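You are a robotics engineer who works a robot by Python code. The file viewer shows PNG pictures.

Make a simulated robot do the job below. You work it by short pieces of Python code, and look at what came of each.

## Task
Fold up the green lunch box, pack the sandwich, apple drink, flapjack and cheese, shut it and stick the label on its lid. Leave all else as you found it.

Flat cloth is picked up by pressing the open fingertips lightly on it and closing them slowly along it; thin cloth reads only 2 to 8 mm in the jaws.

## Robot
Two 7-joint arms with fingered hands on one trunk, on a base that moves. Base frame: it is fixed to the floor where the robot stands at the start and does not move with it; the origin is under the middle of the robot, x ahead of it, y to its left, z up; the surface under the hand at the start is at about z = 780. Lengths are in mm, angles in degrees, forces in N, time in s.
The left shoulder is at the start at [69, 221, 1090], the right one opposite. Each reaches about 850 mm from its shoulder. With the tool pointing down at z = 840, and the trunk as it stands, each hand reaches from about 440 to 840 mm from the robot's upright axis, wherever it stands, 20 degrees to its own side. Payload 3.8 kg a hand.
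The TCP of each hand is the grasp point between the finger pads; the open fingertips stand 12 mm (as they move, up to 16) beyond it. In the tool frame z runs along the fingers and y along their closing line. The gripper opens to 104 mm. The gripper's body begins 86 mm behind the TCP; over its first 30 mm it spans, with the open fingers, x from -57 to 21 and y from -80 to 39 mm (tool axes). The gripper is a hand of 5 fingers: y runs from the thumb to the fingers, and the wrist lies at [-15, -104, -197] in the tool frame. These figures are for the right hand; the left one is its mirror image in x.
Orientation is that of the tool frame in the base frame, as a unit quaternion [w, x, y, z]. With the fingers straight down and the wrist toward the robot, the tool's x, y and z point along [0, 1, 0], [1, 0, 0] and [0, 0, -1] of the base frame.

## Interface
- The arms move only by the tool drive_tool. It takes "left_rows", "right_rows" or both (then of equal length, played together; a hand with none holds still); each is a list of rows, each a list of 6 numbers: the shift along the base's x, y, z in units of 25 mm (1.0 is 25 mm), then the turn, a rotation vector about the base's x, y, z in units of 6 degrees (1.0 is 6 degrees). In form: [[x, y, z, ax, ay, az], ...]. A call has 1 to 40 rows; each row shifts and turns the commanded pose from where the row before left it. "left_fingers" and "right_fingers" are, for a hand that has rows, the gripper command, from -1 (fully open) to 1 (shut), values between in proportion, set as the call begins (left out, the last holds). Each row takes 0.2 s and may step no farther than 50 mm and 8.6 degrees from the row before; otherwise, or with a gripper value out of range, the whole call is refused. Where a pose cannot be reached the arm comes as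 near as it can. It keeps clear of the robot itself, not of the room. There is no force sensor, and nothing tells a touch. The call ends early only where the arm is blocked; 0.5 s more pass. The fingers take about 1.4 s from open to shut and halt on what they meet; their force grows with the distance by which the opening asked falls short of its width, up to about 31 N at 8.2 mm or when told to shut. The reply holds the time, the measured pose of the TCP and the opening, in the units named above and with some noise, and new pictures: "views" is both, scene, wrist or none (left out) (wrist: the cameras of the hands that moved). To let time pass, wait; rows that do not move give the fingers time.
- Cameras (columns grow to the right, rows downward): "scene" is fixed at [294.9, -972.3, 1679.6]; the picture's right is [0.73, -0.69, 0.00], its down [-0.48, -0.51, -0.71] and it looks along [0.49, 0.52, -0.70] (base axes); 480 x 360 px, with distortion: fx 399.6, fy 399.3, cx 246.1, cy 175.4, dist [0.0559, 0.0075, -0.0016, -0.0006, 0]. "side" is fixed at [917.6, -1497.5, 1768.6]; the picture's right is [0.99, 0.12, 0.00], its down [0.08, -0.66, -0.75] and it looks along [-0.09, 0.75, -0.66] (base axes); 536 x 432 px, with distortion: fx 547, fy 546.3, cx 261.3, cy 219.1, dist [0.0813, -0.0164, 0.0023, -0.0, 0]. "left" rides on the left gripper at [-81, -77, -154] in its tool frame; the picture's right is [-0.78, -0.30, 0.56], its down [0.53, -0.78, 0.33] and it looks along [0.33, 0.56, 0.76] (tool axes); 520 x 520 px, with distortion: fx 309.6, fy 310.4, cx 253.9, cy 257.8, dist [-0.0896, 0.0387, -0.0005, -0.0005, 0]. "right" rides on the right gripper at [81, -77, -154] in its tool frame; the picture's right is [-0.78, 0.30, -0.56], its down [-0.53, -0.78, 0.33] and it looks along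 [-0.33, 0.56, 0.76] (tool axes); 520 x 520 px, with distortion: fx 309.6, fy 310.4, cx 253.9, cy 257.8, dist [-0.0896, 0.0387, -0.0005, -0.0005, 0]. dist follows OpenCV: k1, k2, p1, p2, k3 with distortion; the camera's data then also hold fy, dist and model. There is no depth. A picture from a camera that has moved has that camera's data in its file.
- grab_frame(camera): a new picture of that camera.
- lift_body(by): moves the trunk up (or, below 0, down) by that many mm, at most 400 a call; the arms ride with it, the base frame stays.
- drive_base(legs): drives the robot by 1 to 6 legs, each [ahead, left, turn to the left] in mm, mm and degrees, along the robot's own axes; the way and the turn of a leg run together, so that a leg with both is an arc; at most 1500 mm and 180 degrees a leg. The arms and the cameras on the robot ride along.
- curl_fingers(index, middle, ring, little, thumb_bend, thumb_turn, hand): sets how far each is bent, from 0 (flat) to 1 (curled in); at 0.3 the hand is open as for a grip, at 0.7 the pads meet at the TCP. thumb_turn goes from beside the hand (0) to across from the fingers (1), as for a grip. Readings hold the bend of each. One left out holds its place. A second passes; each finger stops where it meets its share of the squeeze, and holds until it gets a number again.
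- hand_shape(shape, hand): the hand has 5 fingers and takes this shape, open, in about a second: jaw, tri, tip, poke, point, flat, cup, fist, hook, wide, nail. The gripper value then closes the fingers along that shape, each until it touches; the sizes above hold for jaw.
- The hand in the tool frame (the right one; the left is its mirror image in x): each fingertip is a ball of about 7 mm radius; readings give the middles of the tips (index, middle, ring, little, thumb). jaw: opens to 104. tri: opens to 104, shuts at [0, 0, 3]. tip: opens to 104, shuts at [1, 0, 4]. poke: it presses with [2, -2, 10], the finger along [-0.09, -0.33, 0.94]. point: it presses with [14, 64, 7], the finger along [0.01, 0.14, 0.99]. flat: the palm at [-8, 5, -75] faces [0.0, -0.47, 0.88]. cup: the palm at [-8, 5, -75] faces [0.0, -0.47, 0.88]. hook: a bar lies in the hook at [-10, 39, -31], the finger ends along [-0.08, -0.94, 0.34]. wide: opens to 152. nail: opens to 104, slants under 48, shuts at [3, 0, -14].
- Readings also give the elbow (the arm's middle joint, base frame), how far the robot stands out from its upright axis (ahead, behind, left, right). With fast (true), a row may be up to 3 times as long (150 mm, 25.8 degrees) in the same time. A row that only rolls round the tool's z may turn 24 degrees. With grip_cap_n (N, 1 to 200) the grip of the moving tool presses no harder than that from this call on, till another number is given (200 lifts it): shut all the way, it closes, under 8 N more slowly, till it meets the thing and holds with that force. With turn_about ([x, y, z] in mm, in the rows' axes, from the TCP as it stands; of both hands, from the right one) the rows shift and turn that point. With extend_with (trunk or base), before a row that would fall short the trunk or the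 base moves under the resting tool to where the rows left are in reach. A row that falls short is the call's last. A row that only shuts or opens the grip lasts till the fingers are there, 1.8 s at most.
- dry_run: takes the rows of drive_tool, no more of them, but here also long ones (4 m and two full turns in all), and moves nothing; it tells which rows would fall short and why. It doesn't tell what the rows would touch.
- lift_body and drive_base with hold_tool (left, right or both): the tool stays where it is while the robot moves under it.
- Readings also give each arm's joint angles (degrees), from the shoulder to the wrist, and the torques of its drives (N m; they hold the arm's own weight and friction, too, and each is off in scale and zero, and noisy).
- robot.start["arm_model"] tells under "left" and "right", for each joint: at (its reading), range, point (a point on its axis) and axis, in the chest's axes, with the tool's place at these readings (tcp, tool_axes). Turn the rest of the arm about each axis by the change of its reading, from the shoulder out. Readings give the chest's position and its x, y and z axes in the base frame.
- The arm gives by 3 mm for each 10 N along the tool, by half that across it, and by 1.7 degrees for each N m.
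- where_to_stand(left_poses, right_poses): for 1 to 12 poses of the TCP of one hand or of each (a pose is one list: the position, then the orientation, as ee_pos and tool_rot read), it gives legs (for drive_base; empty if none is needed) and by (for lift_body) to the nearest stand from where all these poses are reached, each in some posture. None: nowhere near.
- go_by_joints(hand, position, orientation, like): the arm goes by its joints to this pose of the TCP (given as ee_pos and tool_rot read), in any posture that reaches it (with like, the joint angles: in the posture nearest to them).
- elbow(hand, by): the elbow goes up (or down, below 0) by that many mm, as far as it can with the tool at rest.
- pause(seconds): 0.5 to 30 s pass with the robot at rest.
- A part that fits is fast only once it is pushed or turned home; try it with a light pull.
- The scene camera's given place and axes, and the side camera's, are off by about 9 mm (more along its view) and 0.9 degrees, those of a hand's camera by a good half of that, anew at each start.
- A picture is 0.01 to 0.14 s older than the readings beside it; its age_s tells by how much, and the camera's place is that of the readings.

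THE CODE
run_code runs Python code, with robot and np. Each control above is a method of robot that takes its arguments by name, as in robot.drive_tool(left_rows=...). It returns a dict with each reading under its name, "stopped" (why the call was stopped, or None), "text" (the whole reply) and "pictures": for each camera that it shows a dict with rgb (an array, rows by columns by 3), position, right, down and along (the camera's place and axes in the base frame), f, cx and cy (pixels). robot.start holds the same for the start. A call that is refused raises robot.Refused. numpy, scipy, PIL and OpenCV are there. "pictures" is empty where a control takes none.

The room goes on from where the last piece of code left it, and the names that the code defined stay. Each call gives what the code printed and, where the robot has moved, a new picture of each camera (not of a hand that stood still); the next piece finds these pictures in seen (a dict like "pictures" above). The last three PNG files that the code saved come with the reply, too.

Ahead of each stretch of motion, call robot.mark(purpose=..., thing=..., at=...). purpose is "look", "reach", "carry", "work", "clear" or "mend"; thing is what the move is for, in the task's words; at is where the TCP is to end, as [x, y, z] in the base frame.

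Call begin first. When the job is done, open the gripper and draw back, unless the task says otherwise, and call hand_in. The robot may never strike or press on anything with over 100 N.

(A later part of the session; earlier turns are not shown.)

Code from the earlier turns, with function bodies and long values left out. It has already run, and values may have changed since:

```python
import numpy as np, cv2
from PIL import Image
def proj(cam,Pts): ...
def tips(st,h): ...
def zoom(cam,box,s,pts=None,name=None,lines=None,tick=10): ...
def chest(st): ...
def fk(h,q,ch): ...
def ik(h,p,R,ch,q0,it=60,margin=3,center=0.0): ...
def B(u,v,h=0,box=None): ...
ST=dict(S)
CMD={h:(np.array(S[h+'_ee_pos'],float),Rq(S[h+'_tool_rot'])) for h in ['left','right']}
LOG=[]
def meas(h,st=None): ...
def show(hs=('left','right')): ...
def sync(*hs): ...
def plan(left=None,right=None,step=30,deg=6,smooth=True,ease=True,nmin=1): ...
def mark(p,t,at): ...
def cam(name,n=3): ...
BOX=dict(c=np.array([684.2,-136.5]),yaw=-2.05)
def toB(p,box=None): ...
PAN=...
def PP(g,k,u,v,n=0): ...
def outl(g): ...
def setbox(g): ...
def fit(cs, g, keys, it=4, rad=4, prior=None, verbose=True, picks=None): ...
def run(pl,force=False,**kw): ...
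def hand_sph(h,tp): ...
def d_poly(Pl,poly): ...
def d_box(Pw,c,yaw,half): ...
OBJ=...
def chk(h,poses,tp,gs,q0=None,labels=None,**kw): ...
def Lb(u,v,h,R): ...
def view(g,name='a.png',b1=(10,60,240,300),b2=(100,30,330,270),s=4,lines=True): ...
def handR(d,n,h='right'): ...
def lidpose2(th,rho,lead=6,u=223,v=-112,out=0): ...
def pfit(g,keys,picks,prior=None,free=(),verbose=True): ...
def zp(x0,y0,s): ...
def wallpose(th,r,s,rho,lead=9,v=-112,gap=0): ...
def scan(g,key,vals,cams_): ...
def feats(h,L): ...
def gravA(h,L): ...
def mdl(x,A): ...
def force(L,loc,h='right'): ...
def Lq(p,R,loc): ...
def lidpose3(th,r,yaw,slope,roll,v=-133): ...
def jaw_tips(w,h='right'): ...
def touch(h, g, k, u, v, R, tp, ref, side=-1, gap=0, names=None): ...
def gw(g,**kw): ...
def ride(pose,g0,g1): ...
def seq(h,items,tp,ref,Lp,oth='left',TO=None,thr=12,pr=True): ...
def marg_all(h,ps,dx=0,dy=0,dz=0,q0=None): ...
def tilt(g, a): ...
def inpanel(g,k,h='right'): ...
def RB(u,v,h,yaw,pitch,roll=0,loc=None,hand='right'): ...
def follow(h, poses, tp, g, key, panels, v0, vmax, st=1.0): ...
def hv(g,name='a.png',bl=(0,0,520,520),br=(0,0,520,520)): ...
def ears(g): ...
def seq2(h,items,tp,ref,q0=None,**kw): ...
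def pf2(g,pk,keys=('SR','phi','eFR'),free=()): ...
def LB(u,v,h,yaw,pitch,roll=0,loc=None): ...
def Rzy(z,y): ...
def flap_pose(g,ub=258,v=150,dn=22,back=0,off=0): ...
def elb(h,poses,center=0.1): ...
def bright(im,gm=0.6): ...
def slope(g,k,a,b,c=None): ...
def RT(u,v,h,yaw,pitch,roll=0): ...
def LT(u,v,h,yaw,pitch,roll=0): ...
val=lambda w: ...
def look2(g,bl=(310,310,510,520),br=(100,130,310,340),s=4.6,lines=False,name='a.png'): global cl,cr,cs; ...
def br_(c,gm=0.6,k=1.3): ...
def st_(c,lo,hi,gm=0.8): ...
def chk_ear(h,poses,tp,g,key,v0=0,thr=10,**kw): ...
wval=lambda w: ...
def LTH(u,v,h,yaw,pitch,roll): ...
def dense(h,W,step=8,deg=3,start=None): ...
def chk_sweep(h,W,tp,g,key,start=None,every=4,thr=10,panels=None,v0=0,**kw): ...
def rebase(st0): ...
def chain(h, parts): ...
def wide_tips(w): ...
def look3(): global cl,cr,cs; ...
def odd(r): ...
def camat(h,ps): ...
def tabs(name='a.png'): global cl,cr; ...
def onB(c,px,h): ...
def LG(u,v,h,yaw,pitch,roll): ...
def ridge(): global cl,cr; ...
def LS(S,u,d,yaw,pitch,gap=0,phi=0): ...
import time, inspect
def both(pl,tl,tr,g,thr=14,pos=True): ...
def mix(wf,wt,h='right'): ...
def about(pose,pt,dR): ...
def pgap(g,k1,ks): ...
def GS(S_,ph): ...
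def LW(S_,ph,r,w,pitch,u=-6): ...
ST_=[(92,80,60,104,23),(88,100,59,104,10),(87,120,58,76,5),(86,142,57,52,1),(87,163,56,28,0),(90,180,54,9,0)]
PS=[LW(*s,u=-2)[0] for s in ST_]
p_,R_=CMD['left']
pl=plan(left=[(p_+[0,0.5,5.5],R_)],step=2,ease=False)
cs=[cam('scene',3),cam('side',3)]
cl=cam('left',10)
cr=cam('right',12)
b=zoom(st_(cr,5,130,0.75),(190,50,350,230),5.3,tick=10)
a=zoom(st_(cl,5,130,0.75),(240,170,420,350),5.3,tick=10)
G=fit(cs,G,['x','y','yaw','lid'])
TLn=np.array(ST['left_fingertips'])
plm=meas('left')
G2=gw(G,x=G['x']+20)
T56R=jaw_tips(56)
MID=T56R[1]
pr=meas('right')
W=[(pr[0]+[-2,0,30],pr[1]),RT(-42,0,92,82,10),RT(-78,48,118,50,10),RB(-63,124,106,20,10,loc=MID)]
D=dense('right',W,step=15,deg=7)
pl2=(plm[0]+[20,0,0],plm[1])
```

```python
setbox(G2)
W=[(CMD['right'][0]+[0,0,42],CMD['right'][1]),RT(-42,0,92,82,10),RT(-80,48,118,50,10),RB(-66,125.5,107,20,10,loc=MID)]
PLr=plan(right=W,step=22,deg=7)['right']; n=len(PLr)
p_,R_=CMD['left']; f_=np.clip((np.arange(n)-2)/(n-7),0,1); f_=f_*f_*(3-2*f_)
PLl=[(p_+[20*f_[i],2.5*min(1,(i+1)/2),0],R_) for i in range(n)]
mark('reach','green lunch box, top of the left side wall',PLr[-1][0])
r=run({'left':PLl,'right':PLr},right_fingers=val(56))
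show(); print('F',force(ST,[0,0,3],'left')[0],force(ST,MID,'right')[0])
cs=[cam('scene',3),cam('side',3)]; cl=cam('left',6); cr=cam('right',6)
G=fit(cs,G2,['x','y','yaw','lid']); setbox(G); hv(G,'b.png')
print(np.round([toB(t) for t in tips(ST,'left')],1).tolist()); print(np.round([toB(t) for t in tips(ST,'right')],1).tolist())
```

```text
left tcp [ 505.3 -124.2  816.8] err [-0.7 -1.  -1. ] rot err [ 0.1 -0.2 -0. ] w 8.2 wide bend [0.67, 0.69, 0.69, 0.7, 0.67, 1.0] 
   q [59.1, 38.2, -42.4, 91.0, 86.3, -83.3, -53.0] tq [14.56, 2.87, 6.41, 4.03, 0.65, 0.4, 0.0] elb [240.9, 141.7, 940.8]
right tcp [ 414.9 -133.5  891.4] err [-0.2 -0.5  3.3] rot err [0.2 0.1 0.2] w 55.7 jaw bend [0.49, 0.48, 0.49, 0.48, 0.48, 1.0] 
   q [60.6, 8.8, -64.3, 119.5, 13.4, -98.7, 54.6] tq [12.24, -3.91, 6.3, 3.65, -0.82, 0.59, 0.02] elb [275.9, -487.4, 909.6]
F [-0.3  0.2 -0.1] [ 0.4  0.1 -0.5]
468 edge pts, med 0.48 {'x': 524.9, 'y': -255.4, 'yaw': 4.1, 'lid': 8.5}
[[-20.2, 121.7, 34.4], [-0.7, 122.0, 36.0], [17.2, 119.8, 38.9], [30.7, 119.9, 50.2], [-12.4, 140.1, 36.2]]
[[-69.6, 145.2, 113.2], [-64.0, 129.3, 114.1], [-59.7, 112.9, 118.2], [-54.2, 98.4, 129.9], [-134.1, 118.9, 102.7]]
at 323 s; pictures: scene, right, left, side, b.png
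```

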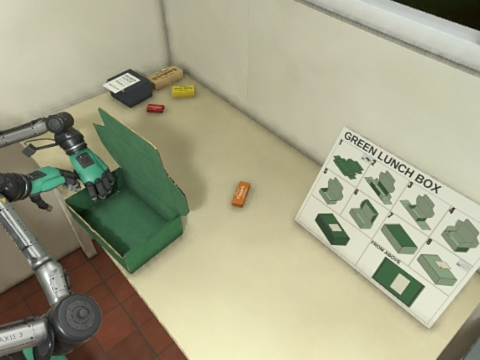

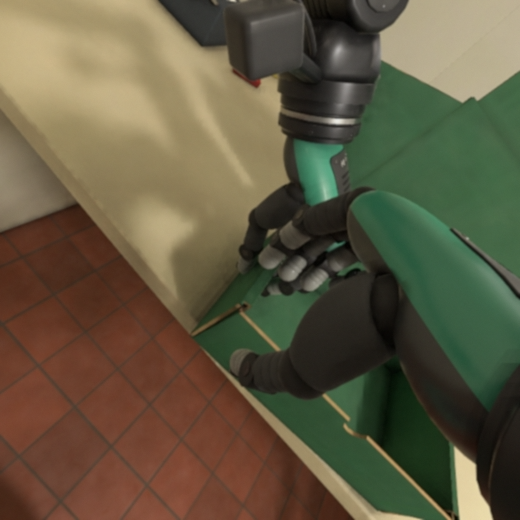

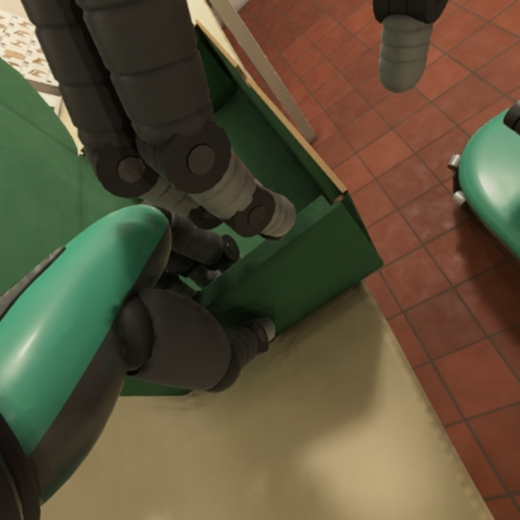

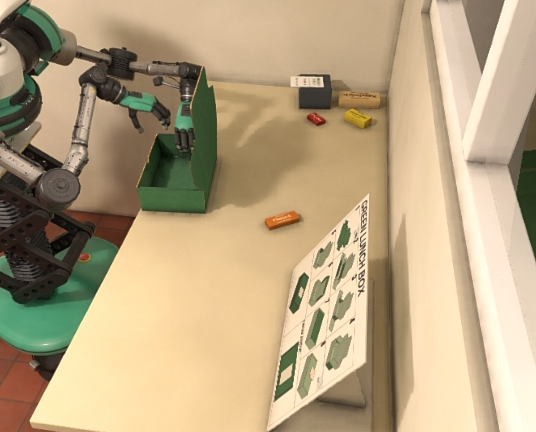

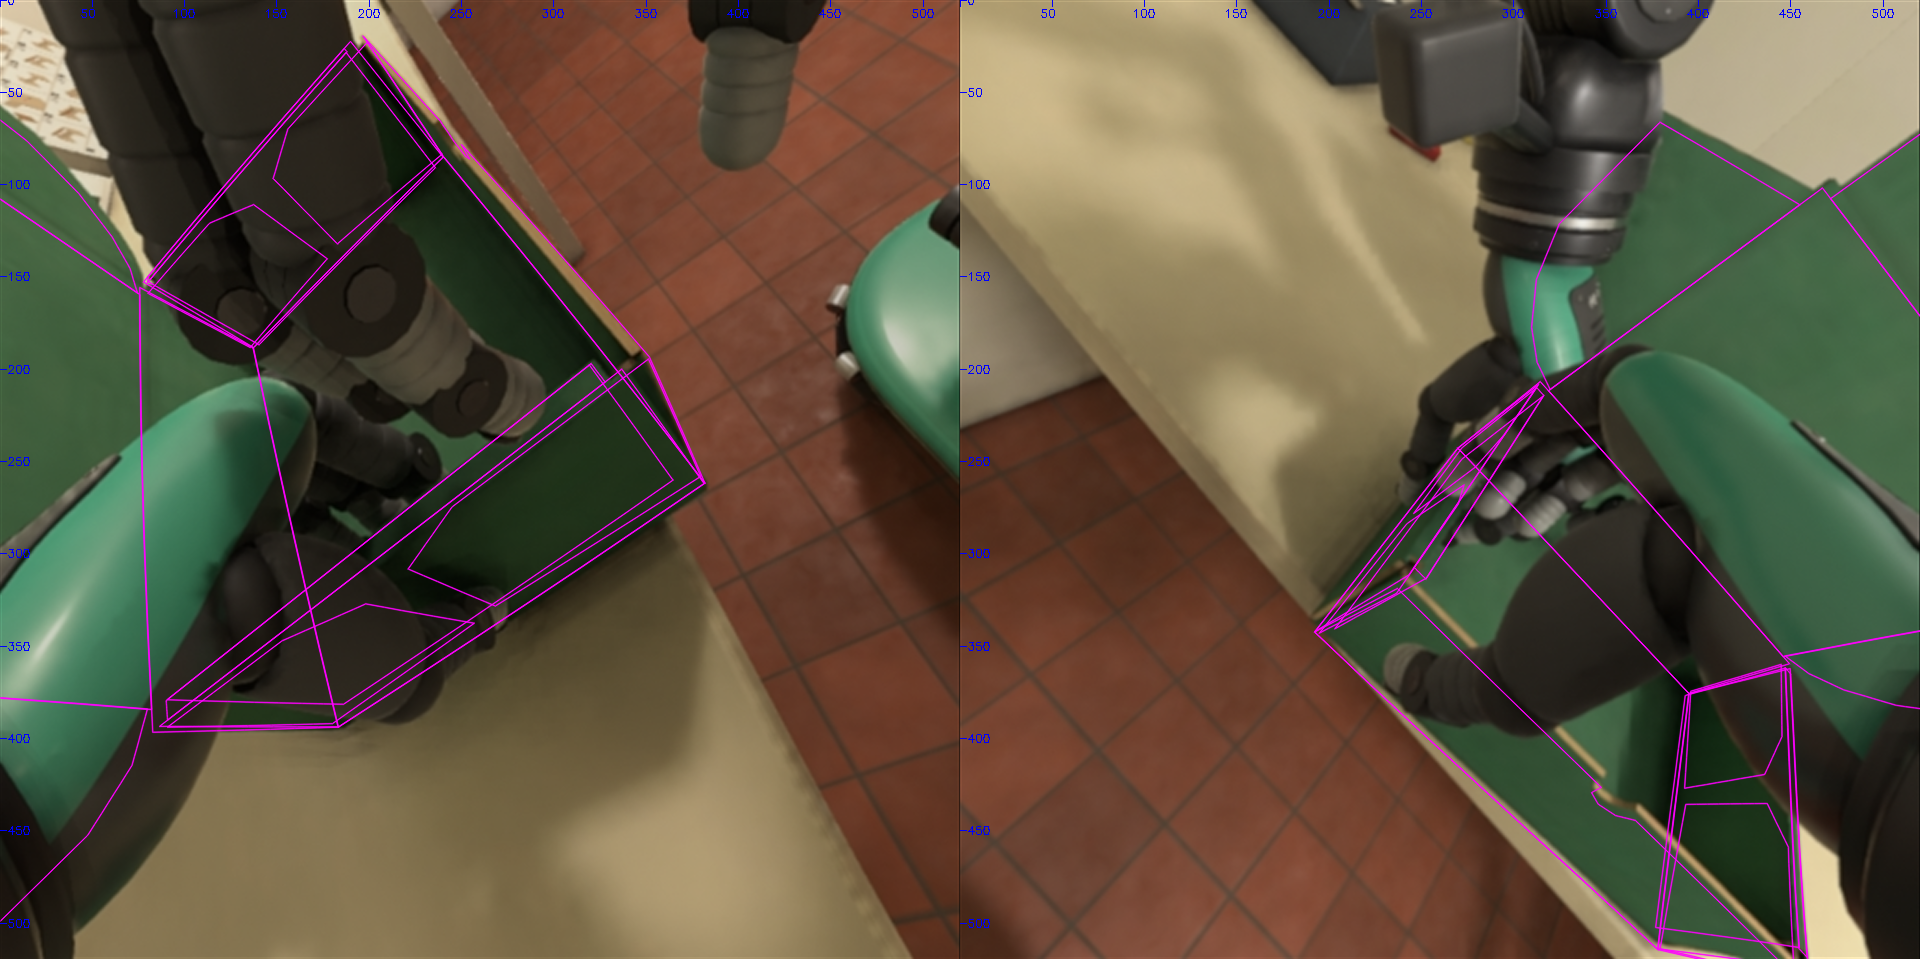

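```python
g_=fit(cs,G,['x','y','yaw','lid','rx','z'])
cr=cam('right',16); cl=cam('left',10)
c2=dict(cr); c2['position']=np.array(cr['position'])+6*np.array(cr['down'])
tp_=tips(ST,'right')
a=zoom(st_(cr,5,170,0.75),(180,220,330,400),5.3,tick=10,pts=tp_); b=zoom(st_(c2,5,170,0.75),(180,220,330,400),5.3,tick=10,lines=outl(G),pts=tp_)
Image.fromarray(np.hstack([a,b])).save('a.png')
a=zoom(st_(cl,5,130,0.75),(170,150,400,340),5,tick=10,pts=list(tp_)+list(tips(ST,'left')),lines=outl(G)); Image.fromarray(a).save('b.png')
```

```text
479 edge pts, med 0.26 {'x': 524.9, 'y': -253.8, 'yaw': 4.1, 'lid': 8.6, 'rx': 1.6, 'z': 782.2}
at 323 s; pictures: a.png, b.png
```

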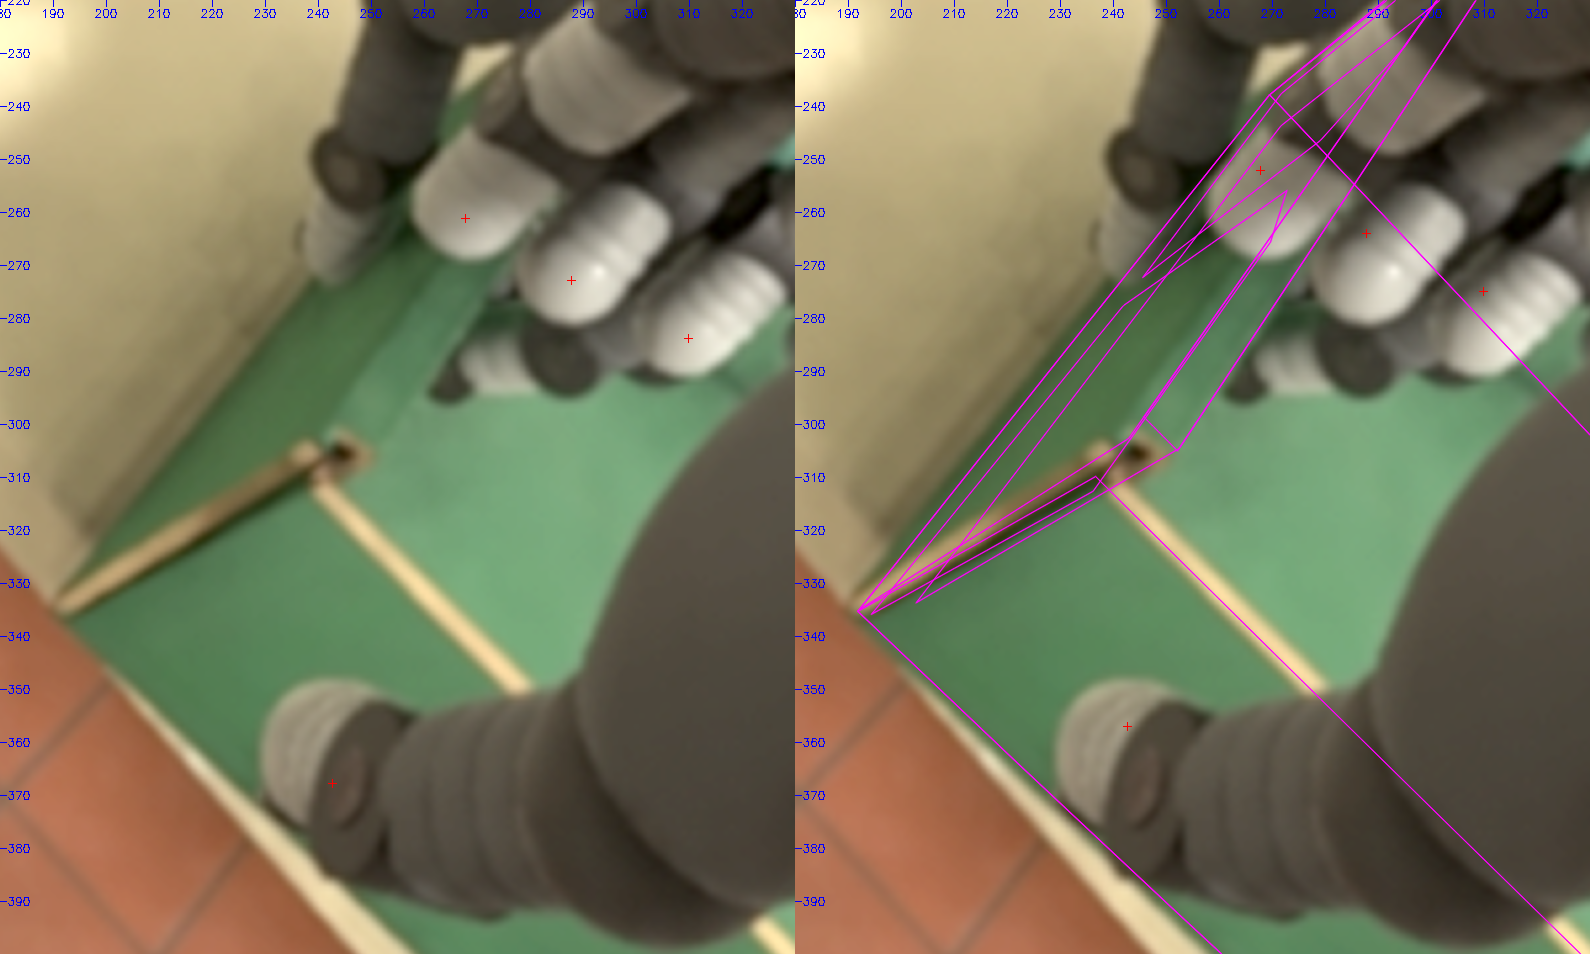

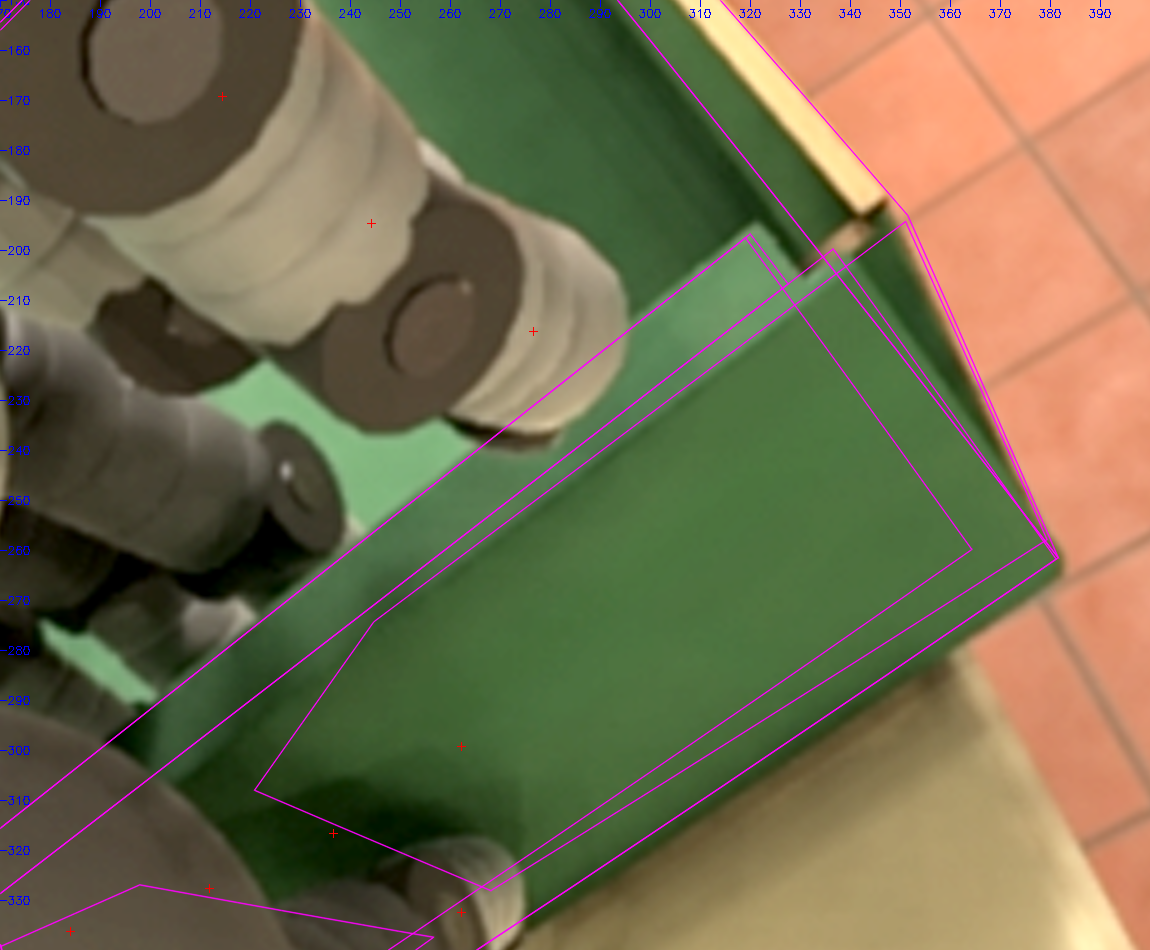

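```python
p_,R_=CMD['left']
mark('work','green lunch box, left inner wall (press its top down)',RB(-64,128,93,16,10,loc=MID)[0])
r=run(plan(left=[(p_+[0,0,-7.5],R_)],step=3,ease=False),left_fingers=1,grip_cap_n=9)
print('F left',force(ST,[0,0,3],'left')[0],ST['left_width'])
sync('right'); p_,R_=CMD['right']; d_=B(-63,128.3,114)-B(-64,129.3,114)
pl=chain('right',[([(p_+d_+[0,0,-19],R_)],dict(step=9,ease=False)),([(p_+d_+[0,0,-42],R_)],dict(step=6,ease=False))])
r=run(pl,grip_cap_n=200)
show(); print('F',force(ST,[0,0,3],'left')[0],force(ST,MID,'right')[0])
print(np.round([toB(t) for t in tips(ST,'left')],1).tolist()); print(np.round([toB(t) for t in tips(ST,'right')],1).tolist())
cs=[cam('scene',3),cam('side',3)]; g_=fit(cs,G,['x','y','yaw','lid','rx','z'])
cr=cam('right',12); cl=cam('left',10)
a=zoom(st_(cr,5,170,0.75),(190,220,330,360),6.8,tick=10); b=zoom(st_(cl,5,130,0.75),(230,160,400,330),5.6,tick=10)
Image.fromarray(np.hstack([a[:950],b[:950]])).save('a.png')
```

```text
F left [ 0.6  0.1 -8.1] 10.7
left tcp [ 504.6 -125.9  813.1] err [-1.4 -2.7  2.8] rot err [ 0.1 -0.3  0.1] w 10.2 wide bend [0.67, 0.7, 0.69, 0.7, 0.67, 1.0] 
   q [58.8, 37.9, -42.6, 90.6, 86.0, -82.8, -53.3] tq [12.18, 2.21, 4.56, 3.35, 0.57, -0.36, -0.03] elb [236.9, 138.4, 941.4]
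right tcp [ 417.8 -134.2  862.4] err [ 2.4  1.1 14.4] rot err [ 0.8 -2.5  0. ] w 56.6 jaw bend [0.49, 0.5, 0.49, 0.48, 0.49, 1.0] 
   q [58.4, 11.6, -68.1, 119.1, 8.9, -93.0, 56.7] tq [0.61, 2.59, -1.72, -2.72, 2.93, -1.86, 0.05] elb [267.2, -498.9, 897.0]
F [-2.3  0.5 -4.5] [  0.9   1.  -26.2]
[[-17.6, 119.8, 29.7], [-0.7, 120.2, 33.7], [17.0, 118.7, 34.0], [31.8, 119.1, 46.9], [-10.3, 139.6, 32.1]]
[[-66.9, 144.3, 85.9], [-62.0, 127.6, 90.0], [-57.2, 111.9, 90.9], [-52.2, 97.3, 102.7], [-130.8, 118.1, 72.0]]
475 edge pts, med 0.29 {'x': 532.3, 'y': -254.9, 'yaw': 6.8, 'lid': 8.9, 'rx': 0.5, 'z': 780.8}
at 326 s; pictures: scene, right, left, side, a.png
```

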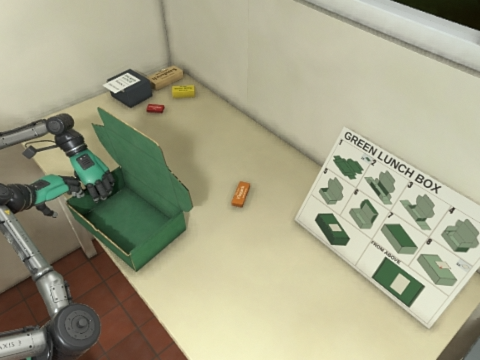

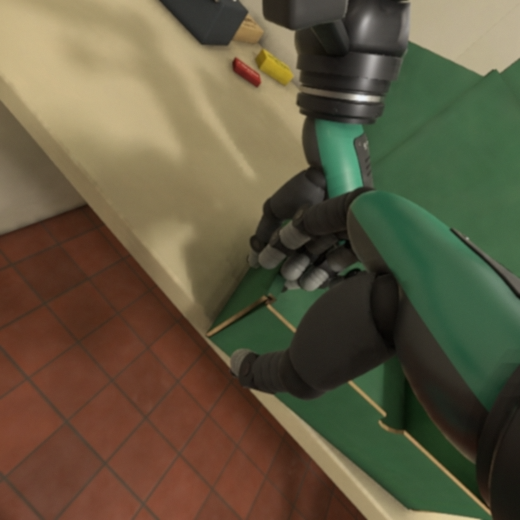

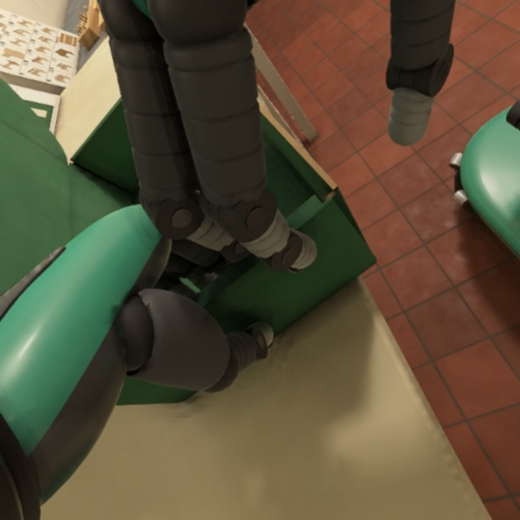

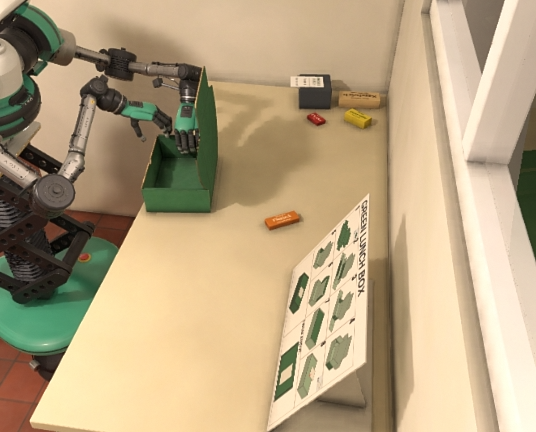

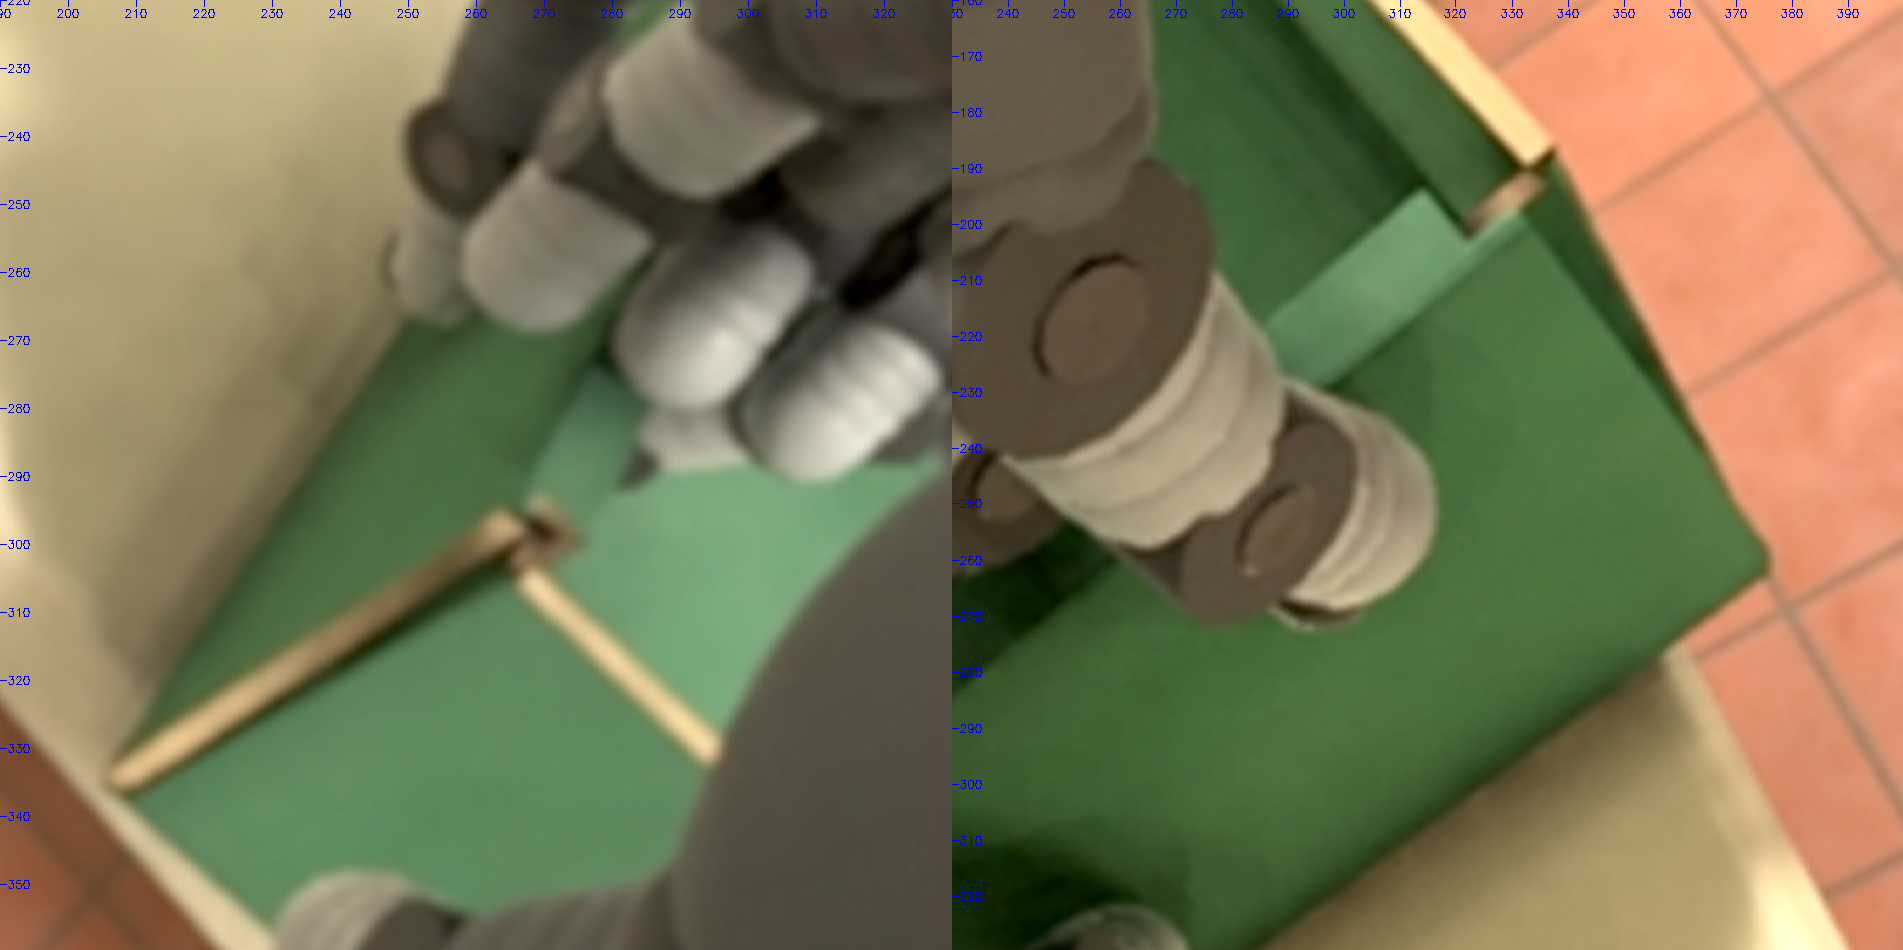

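```python
G=fit(cs,G,['x','y','yaw','lid']); setbox(G); by=BOX['yaw']
print(PAN['tL'][3])
for tl in (90,80,65):
    g_=gw(G,SL=90,tL=tl,IL=180-tl)
    for c in (cl,cr):
        a_=proj(c,np.array([PP(g_,'SL',-87.5,209.5,-1.2),PP(g_,'tL',-82.5,209.5,-1.2),PP(g_,'tL',-82.5,216,-1.2),PP(g_,'IL',-82.5,216,-1.2)]))
        print(tl,np.round(a_-a_[0],1).tolist())
s_=cam('side',40); t_=cam('scene',40)
a=zoom(st_(s_,10,140,0.8),(150,125,205,175),17,tick=5); b=zoom(st_(t_,10,160,0.8),(65,180,120,230),17,tick=5)
Image.fromarray(np.hstack([a,b])).save('a.png')
for c in (s_,t_): print(np.round(proj(c,np.array([B(-45.5,123,3),B(45.5,123,3)])),1).tolist())
```

```text
472 edge pts, med 0.26 {'x': 532.4, 'y': -255.7, 'yaw': 6.7, 'lid': 8.9}
[(-83, 209.5), (-83, 216.0), (83, 216.0), (83, 209.5)]
90 [[0.0, 0.0], [-12.4, 5.1], [-20.3, -4.4], [-20.5, -4.7]]
90 [[0.0, 0.0], [5.0, -4.5], [12.0, 2.1], [12.1, 4.1]]
80 [[0.0, 0.0], [-12.1, 5.4], [-21.1, -5.3], [-21.5, -5.8]]
80 [[0.0, 0.0], [4.8, -4.8], [12.8, 1.1], [13.1, 3.3]]
65 [[0.0, 0.0], [-11.7, 6.0], [-21.7, -5.9], [-22.6, -7.1]]
65 [[0.0, 0.0], [4.3, -5.0], [13.5, -0.6], [14.2, 1.8]]
[[174.1, 158.1], [203.7, 158.5]]
[[89.8, 211.9], [115.9, 193.8]]
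at 326 s; pictures: a.png
```

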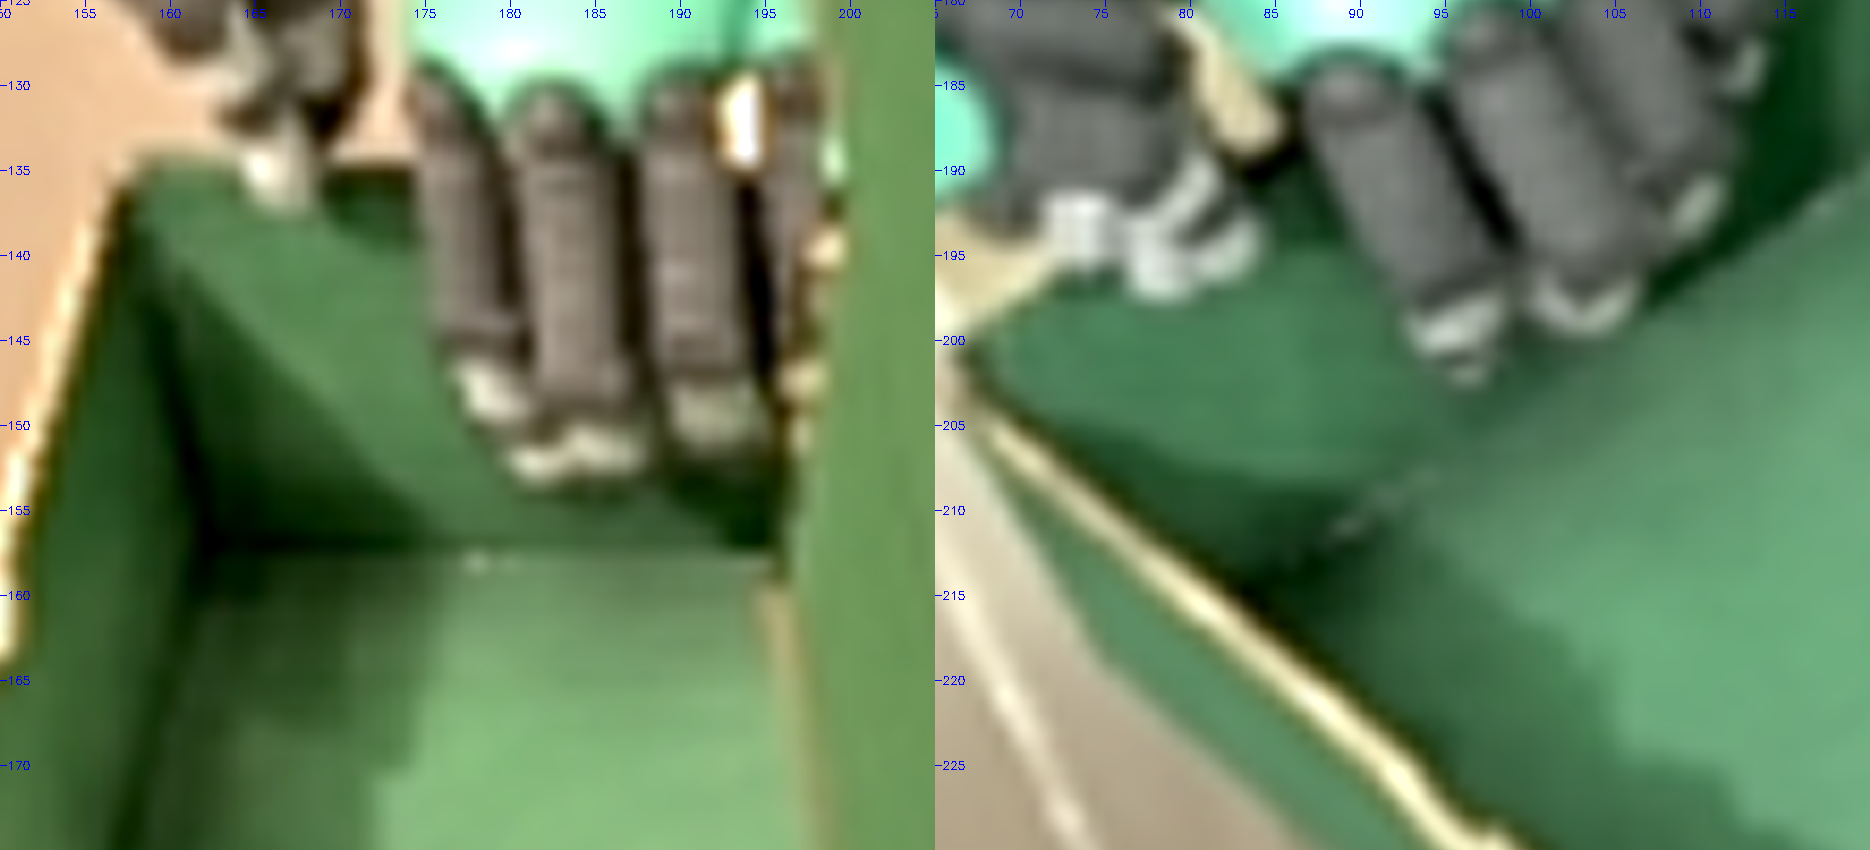

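```python
p_,R_=CMD['right']
r=run(plan(right=[(p_+[0,0,-8],R_)],step=4,ease=False))
show(); print('F',force(ST,[0,0,3],'left')[0],force(ST,MID,'right')[0])
print(np.round([toB(t) for t in tips(ST,'left')],1).tolist()); print(np.round([toB(t) for t in tips(ST,'right')],1).tolist())
s_=cam('side',40); t_=cam('scene',40); cr=cam('right',12); cl=cam('left',10)
a=zoom(st_(s_,10,140,0.8),(150,125,205,175),17,tick=5); b=zoom(st_(t_,10,160,0.8),(65,180,120,230),17,tick=5)
Image.fromarray(np.hstack([a,b])).save('a.png')
a=zoom(st_(cr,5,170,0.75),(190,220,330,360),6.8,tick=10); b=zoom(st_(cl,5,130,0.75),(230,160,400,330),5.6,tick=10)
Image.fromarray(np.hstack([a[:950],b[:950]])).save('b.png')
```

```text
left tcp [ 504.1 -125.9  812.3] err [-1.9 -2.7  2. ] rot err [ 0.2 -0.5  0.1] w 10.2 wide bend [0.67, 0.7, 0.69, 0.7, 0.67, 1.0] 
   q [58.7, 38.0, -42.6, 90.5, 85.9, -82.8, -53.4] tq [12.44, 1.61, 4.59, 4.31, 0.97, -0.31, 0.08] elb [238.4, 140.4, 940.4]
right tcp [ 418.1 -133.5  862.9] err [ 2.7  1.8 22.9] rot err [ 1.3 -3.8 -0.2] w 55.6 jaw bend [0.49, 0.49, 0.49, 0.48, 0.49, 1.0] 
   q [58.1, 11.9, -68.6, 119.3, 7.3, -92.1, 57.1] tq [-4.15, 5.89, -5.1, -6.4, 4.63, -3.03, -0.05] elb [265.5, -500.1, 897.8]
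F [-3.6 -0.8 -3. ] [  2.5   1.2 -38.1]
[[-20.1, 121.8, 28.9], [-3.2, 121.3, 32.9], [14.4, 119.0, 33.2], [29.3, 118.8, 46.2], [-11.2, 142.0, 31.0]]
[[-67.3, 148.9, 87.2], [-63.5, 132.5, 88.9], [-59.4, 116.1, 92.2], [-55.4, 101.1, 104.0], [-132.1, 126.0, 71.7]]
at 327 s; pictures: scene, side, a.png, b.png
```

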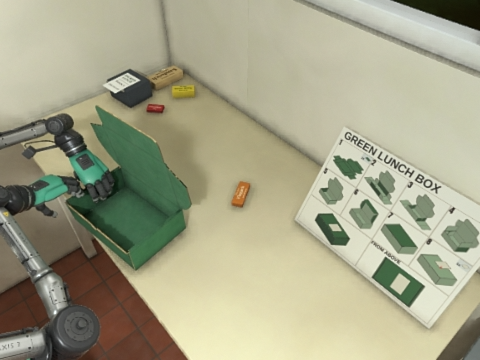

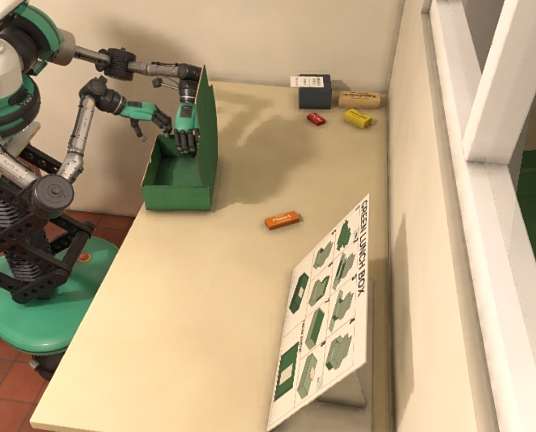

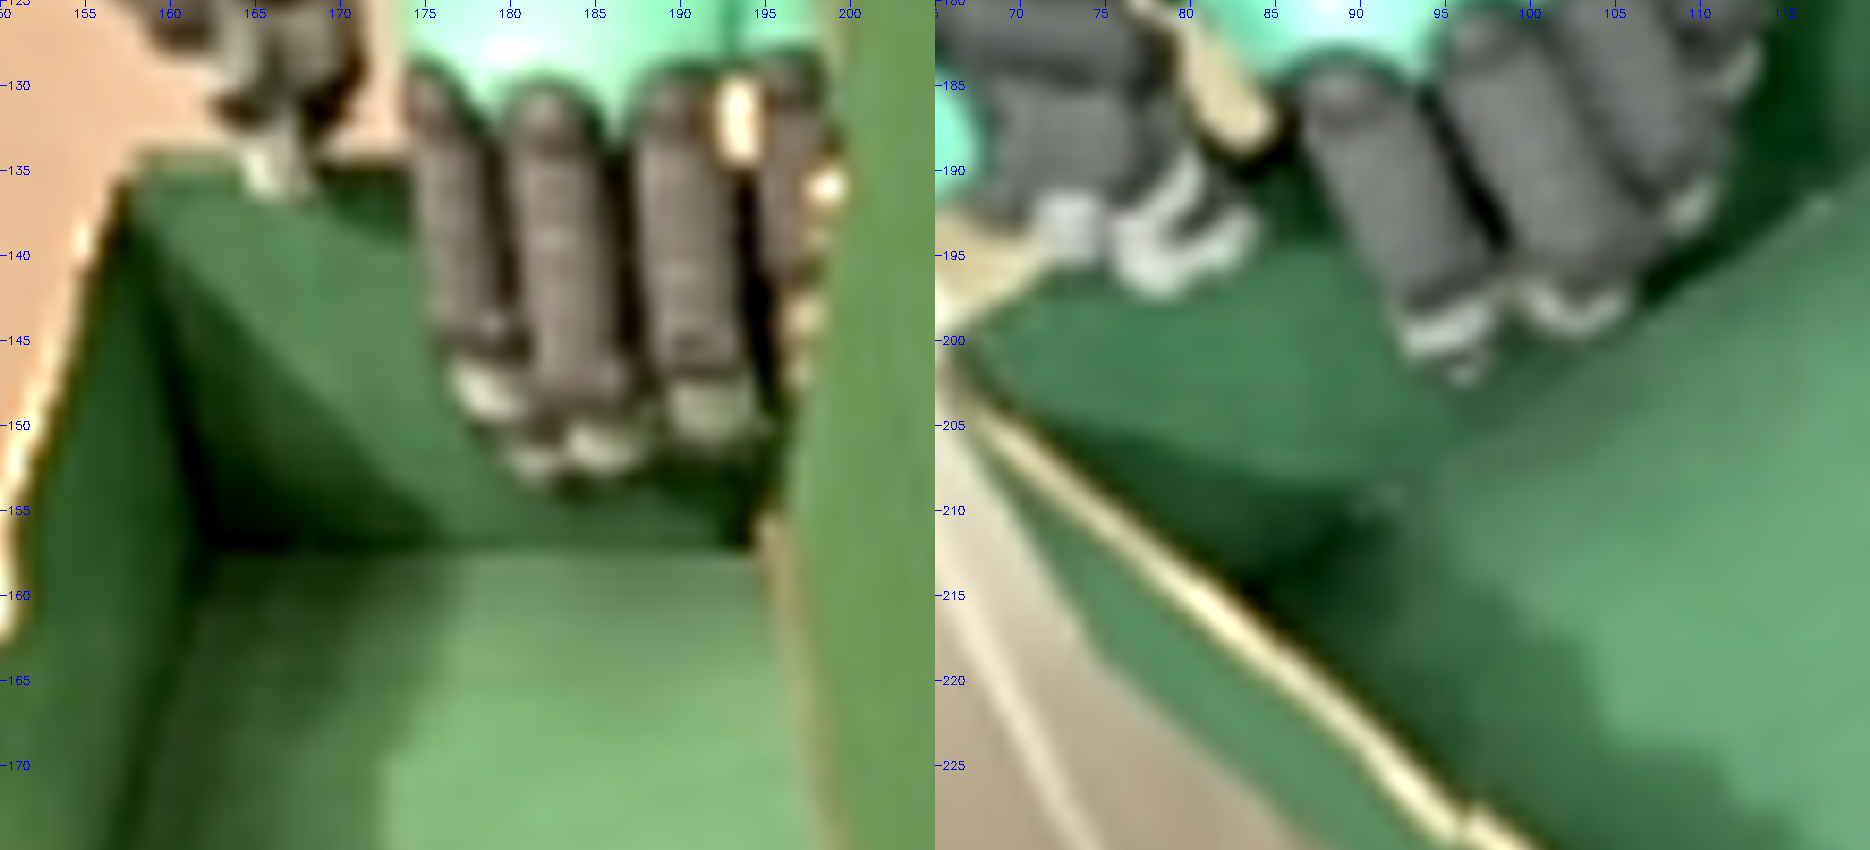

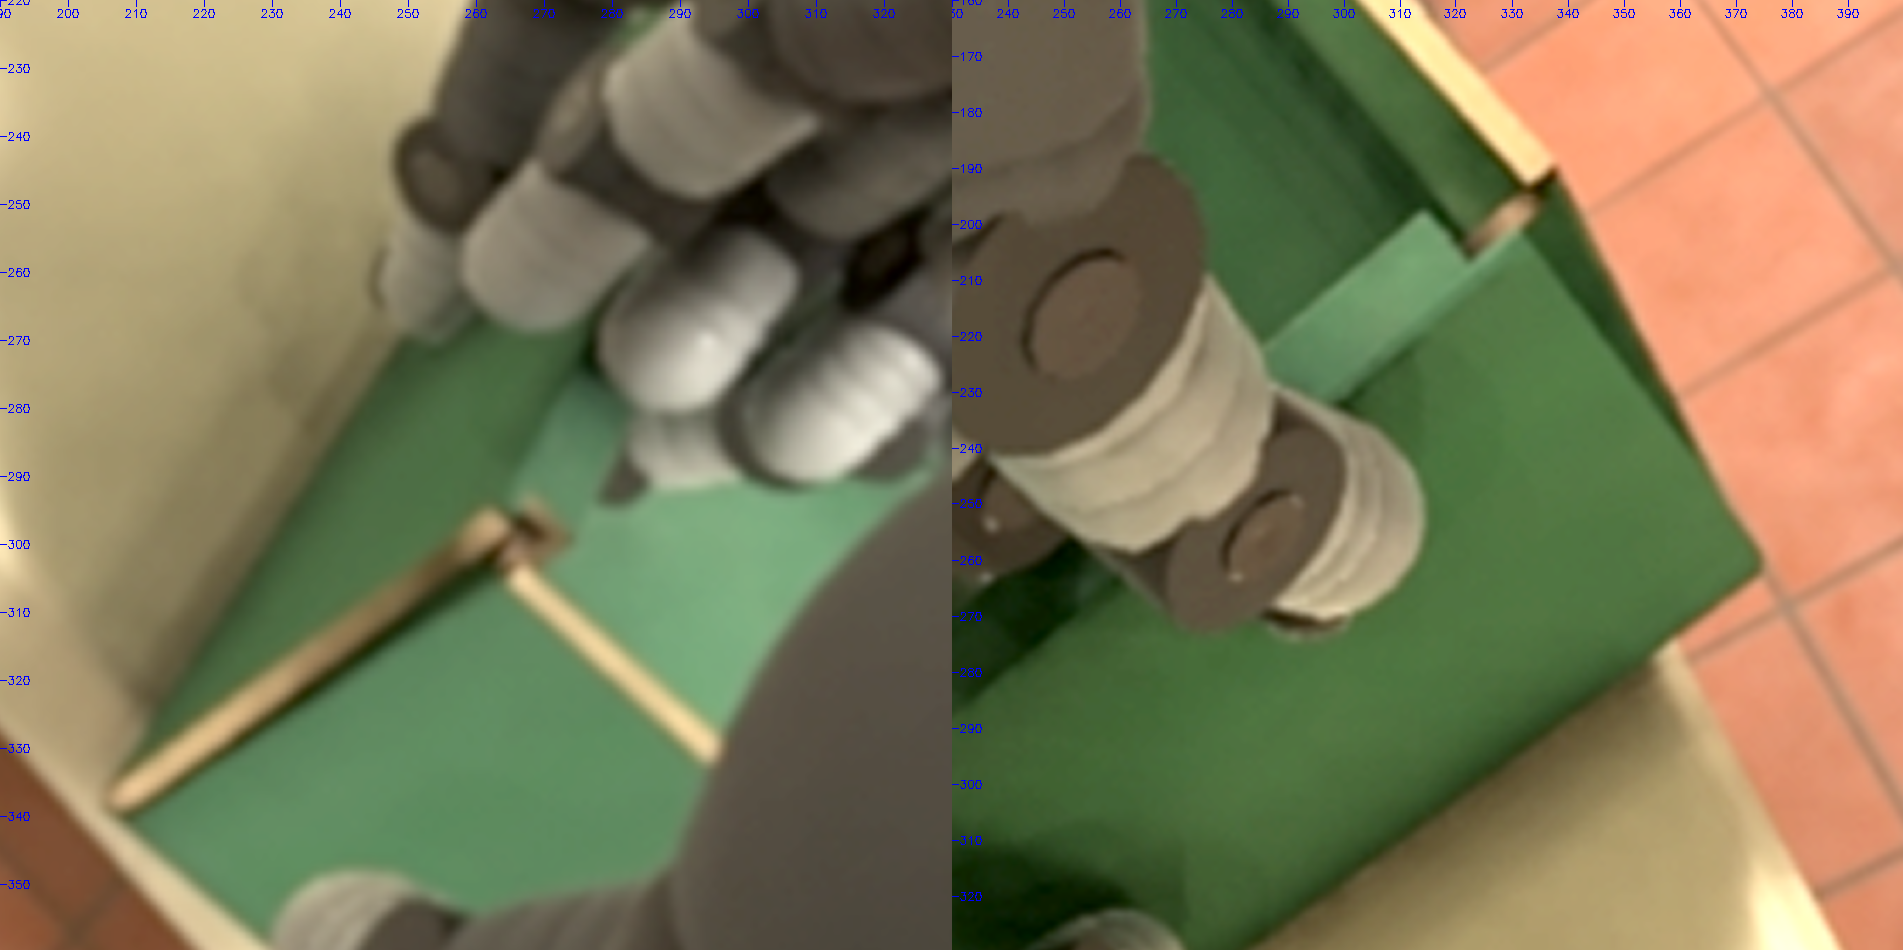

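```python
print([k for k in ST.keys()])
print(ST['text'][:2500])
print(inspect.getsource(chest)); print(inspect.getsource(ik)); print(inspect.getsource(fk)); print(OBJ); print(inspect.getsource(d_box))
seen_=set()
for L in LOG:
    try:
        c=chest(L); key=round(c[0][2]/10)
        if key not in seen_: seen_.add(key); print(np.round(c[0],1),np.round(c[1],3).tolist(),L.get('robot x'),L.get('robot'))
    except Exception as e: pass
for j in robot.start['arm_model']['left']['joints'] if 'joints' in robot.start['arm_model']['left'] else []: print(j)
```

```text
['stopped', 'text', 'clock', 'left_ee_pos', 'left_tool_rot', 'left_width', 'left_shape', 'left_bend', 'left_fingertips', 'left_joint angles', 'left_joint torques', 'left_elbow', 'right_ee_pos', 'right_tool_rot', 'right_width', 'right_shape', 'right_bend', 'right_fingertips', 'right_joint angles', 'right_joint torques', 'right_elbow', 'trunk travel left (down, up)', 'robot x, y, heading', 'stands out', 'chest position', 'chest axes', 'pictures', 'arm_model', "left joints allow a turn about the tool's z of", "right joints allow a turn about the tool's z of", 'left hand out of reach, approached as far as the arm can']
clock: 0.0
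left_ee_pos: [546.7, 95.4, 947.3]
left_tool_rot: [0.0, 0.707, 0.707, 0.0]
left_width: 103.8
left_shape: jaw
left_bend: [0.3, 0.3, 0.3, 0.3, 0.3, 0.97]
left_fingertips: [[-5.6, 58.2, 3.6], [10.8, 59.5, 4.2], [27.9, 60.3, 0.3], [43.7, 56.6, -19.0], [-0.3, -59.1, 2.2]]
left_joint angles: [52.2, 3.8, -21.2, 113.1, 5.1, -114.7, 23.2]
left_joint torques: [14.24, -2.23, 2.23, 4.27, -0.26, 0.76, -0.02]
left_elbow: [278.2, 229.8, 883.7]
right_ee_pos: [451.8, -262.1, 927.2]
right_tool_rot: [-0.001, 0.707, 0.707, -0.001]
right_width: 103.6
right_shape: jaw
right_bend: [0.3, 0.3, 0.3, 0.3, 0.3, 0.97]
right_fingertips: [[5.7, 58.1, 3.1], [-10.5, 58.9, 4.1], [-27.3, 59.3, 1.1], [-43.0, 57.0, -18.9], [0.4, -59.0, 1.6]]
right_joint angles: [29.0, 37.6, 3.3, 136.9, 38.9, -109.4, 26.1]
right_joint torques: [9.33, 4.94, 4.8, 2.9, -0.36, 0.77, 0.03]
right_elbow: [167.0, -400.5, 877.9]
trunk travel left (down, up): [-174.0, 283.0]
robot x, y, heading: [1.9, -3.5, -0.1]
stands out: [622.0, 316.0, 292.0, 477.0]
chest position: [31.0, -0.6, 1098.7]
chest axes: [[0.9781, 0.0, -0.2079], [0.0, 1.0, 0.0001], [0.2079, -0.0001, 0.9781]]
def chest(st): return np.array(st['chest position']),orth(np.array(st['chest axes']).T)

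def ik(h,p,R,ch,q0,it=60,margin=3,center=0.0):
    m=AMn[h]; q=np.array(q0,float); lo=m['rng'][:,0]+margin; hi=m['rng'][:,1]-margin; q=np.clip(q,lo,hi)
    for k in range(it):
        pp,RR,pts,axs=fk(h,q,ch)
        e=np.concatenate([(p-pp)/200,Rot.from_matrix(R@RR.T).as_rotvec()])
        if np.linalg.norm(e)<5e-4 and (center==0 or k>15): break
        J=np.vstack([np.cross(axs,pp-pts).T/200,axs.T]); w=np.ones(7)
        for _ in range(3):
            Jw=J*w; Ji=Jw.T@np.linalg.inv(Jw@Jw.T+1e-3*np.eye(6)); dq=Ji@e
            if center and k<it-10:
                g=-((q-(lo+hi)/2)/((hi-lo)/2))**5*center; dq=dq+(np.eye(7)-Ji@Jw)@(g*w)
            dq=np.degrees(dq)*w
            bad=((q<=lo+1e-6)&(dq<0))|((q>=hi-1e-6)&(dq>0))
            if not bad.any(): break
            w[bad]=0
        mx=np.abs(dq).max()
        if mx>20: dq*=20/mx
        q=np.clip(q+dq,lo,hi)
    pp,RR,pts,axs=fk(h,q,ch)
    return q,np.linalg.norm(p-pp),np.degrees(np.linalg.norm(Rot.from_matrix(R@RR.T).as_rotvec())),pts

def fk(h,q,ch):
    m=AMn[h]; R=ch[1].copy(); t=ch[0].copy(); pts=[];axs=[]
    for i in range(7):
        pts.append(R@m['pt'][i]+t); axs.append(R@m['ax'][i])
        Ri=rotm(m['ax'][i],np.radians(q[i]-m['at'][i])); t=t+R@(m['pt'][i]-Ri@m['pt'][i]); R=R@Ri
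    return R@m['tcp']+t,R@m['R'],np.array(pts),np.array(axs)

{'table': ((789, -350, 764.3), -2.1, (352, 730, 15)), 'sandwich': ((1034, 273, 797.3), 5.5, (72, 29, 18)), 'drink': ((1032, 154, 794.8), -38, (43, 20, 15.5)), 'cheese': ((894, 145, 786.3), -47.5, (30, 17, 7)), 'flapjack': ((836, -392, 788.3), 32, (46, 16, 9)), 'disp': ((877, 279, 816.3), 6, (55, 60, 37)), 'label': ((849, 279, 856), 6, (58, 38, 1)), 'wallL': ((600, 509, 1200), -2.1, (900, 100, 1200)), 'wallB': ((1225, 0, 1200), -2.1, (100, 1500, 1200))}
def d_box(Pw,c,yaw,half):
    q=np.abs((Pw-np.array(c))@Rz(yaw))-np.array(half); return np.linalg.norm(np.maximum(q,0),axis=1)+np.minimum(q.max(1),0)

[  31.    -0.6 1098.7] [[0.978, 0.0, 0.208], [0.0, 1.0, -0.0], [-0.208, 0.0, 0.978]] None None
at 327 s; pictures: none, as the robot has not moved
```

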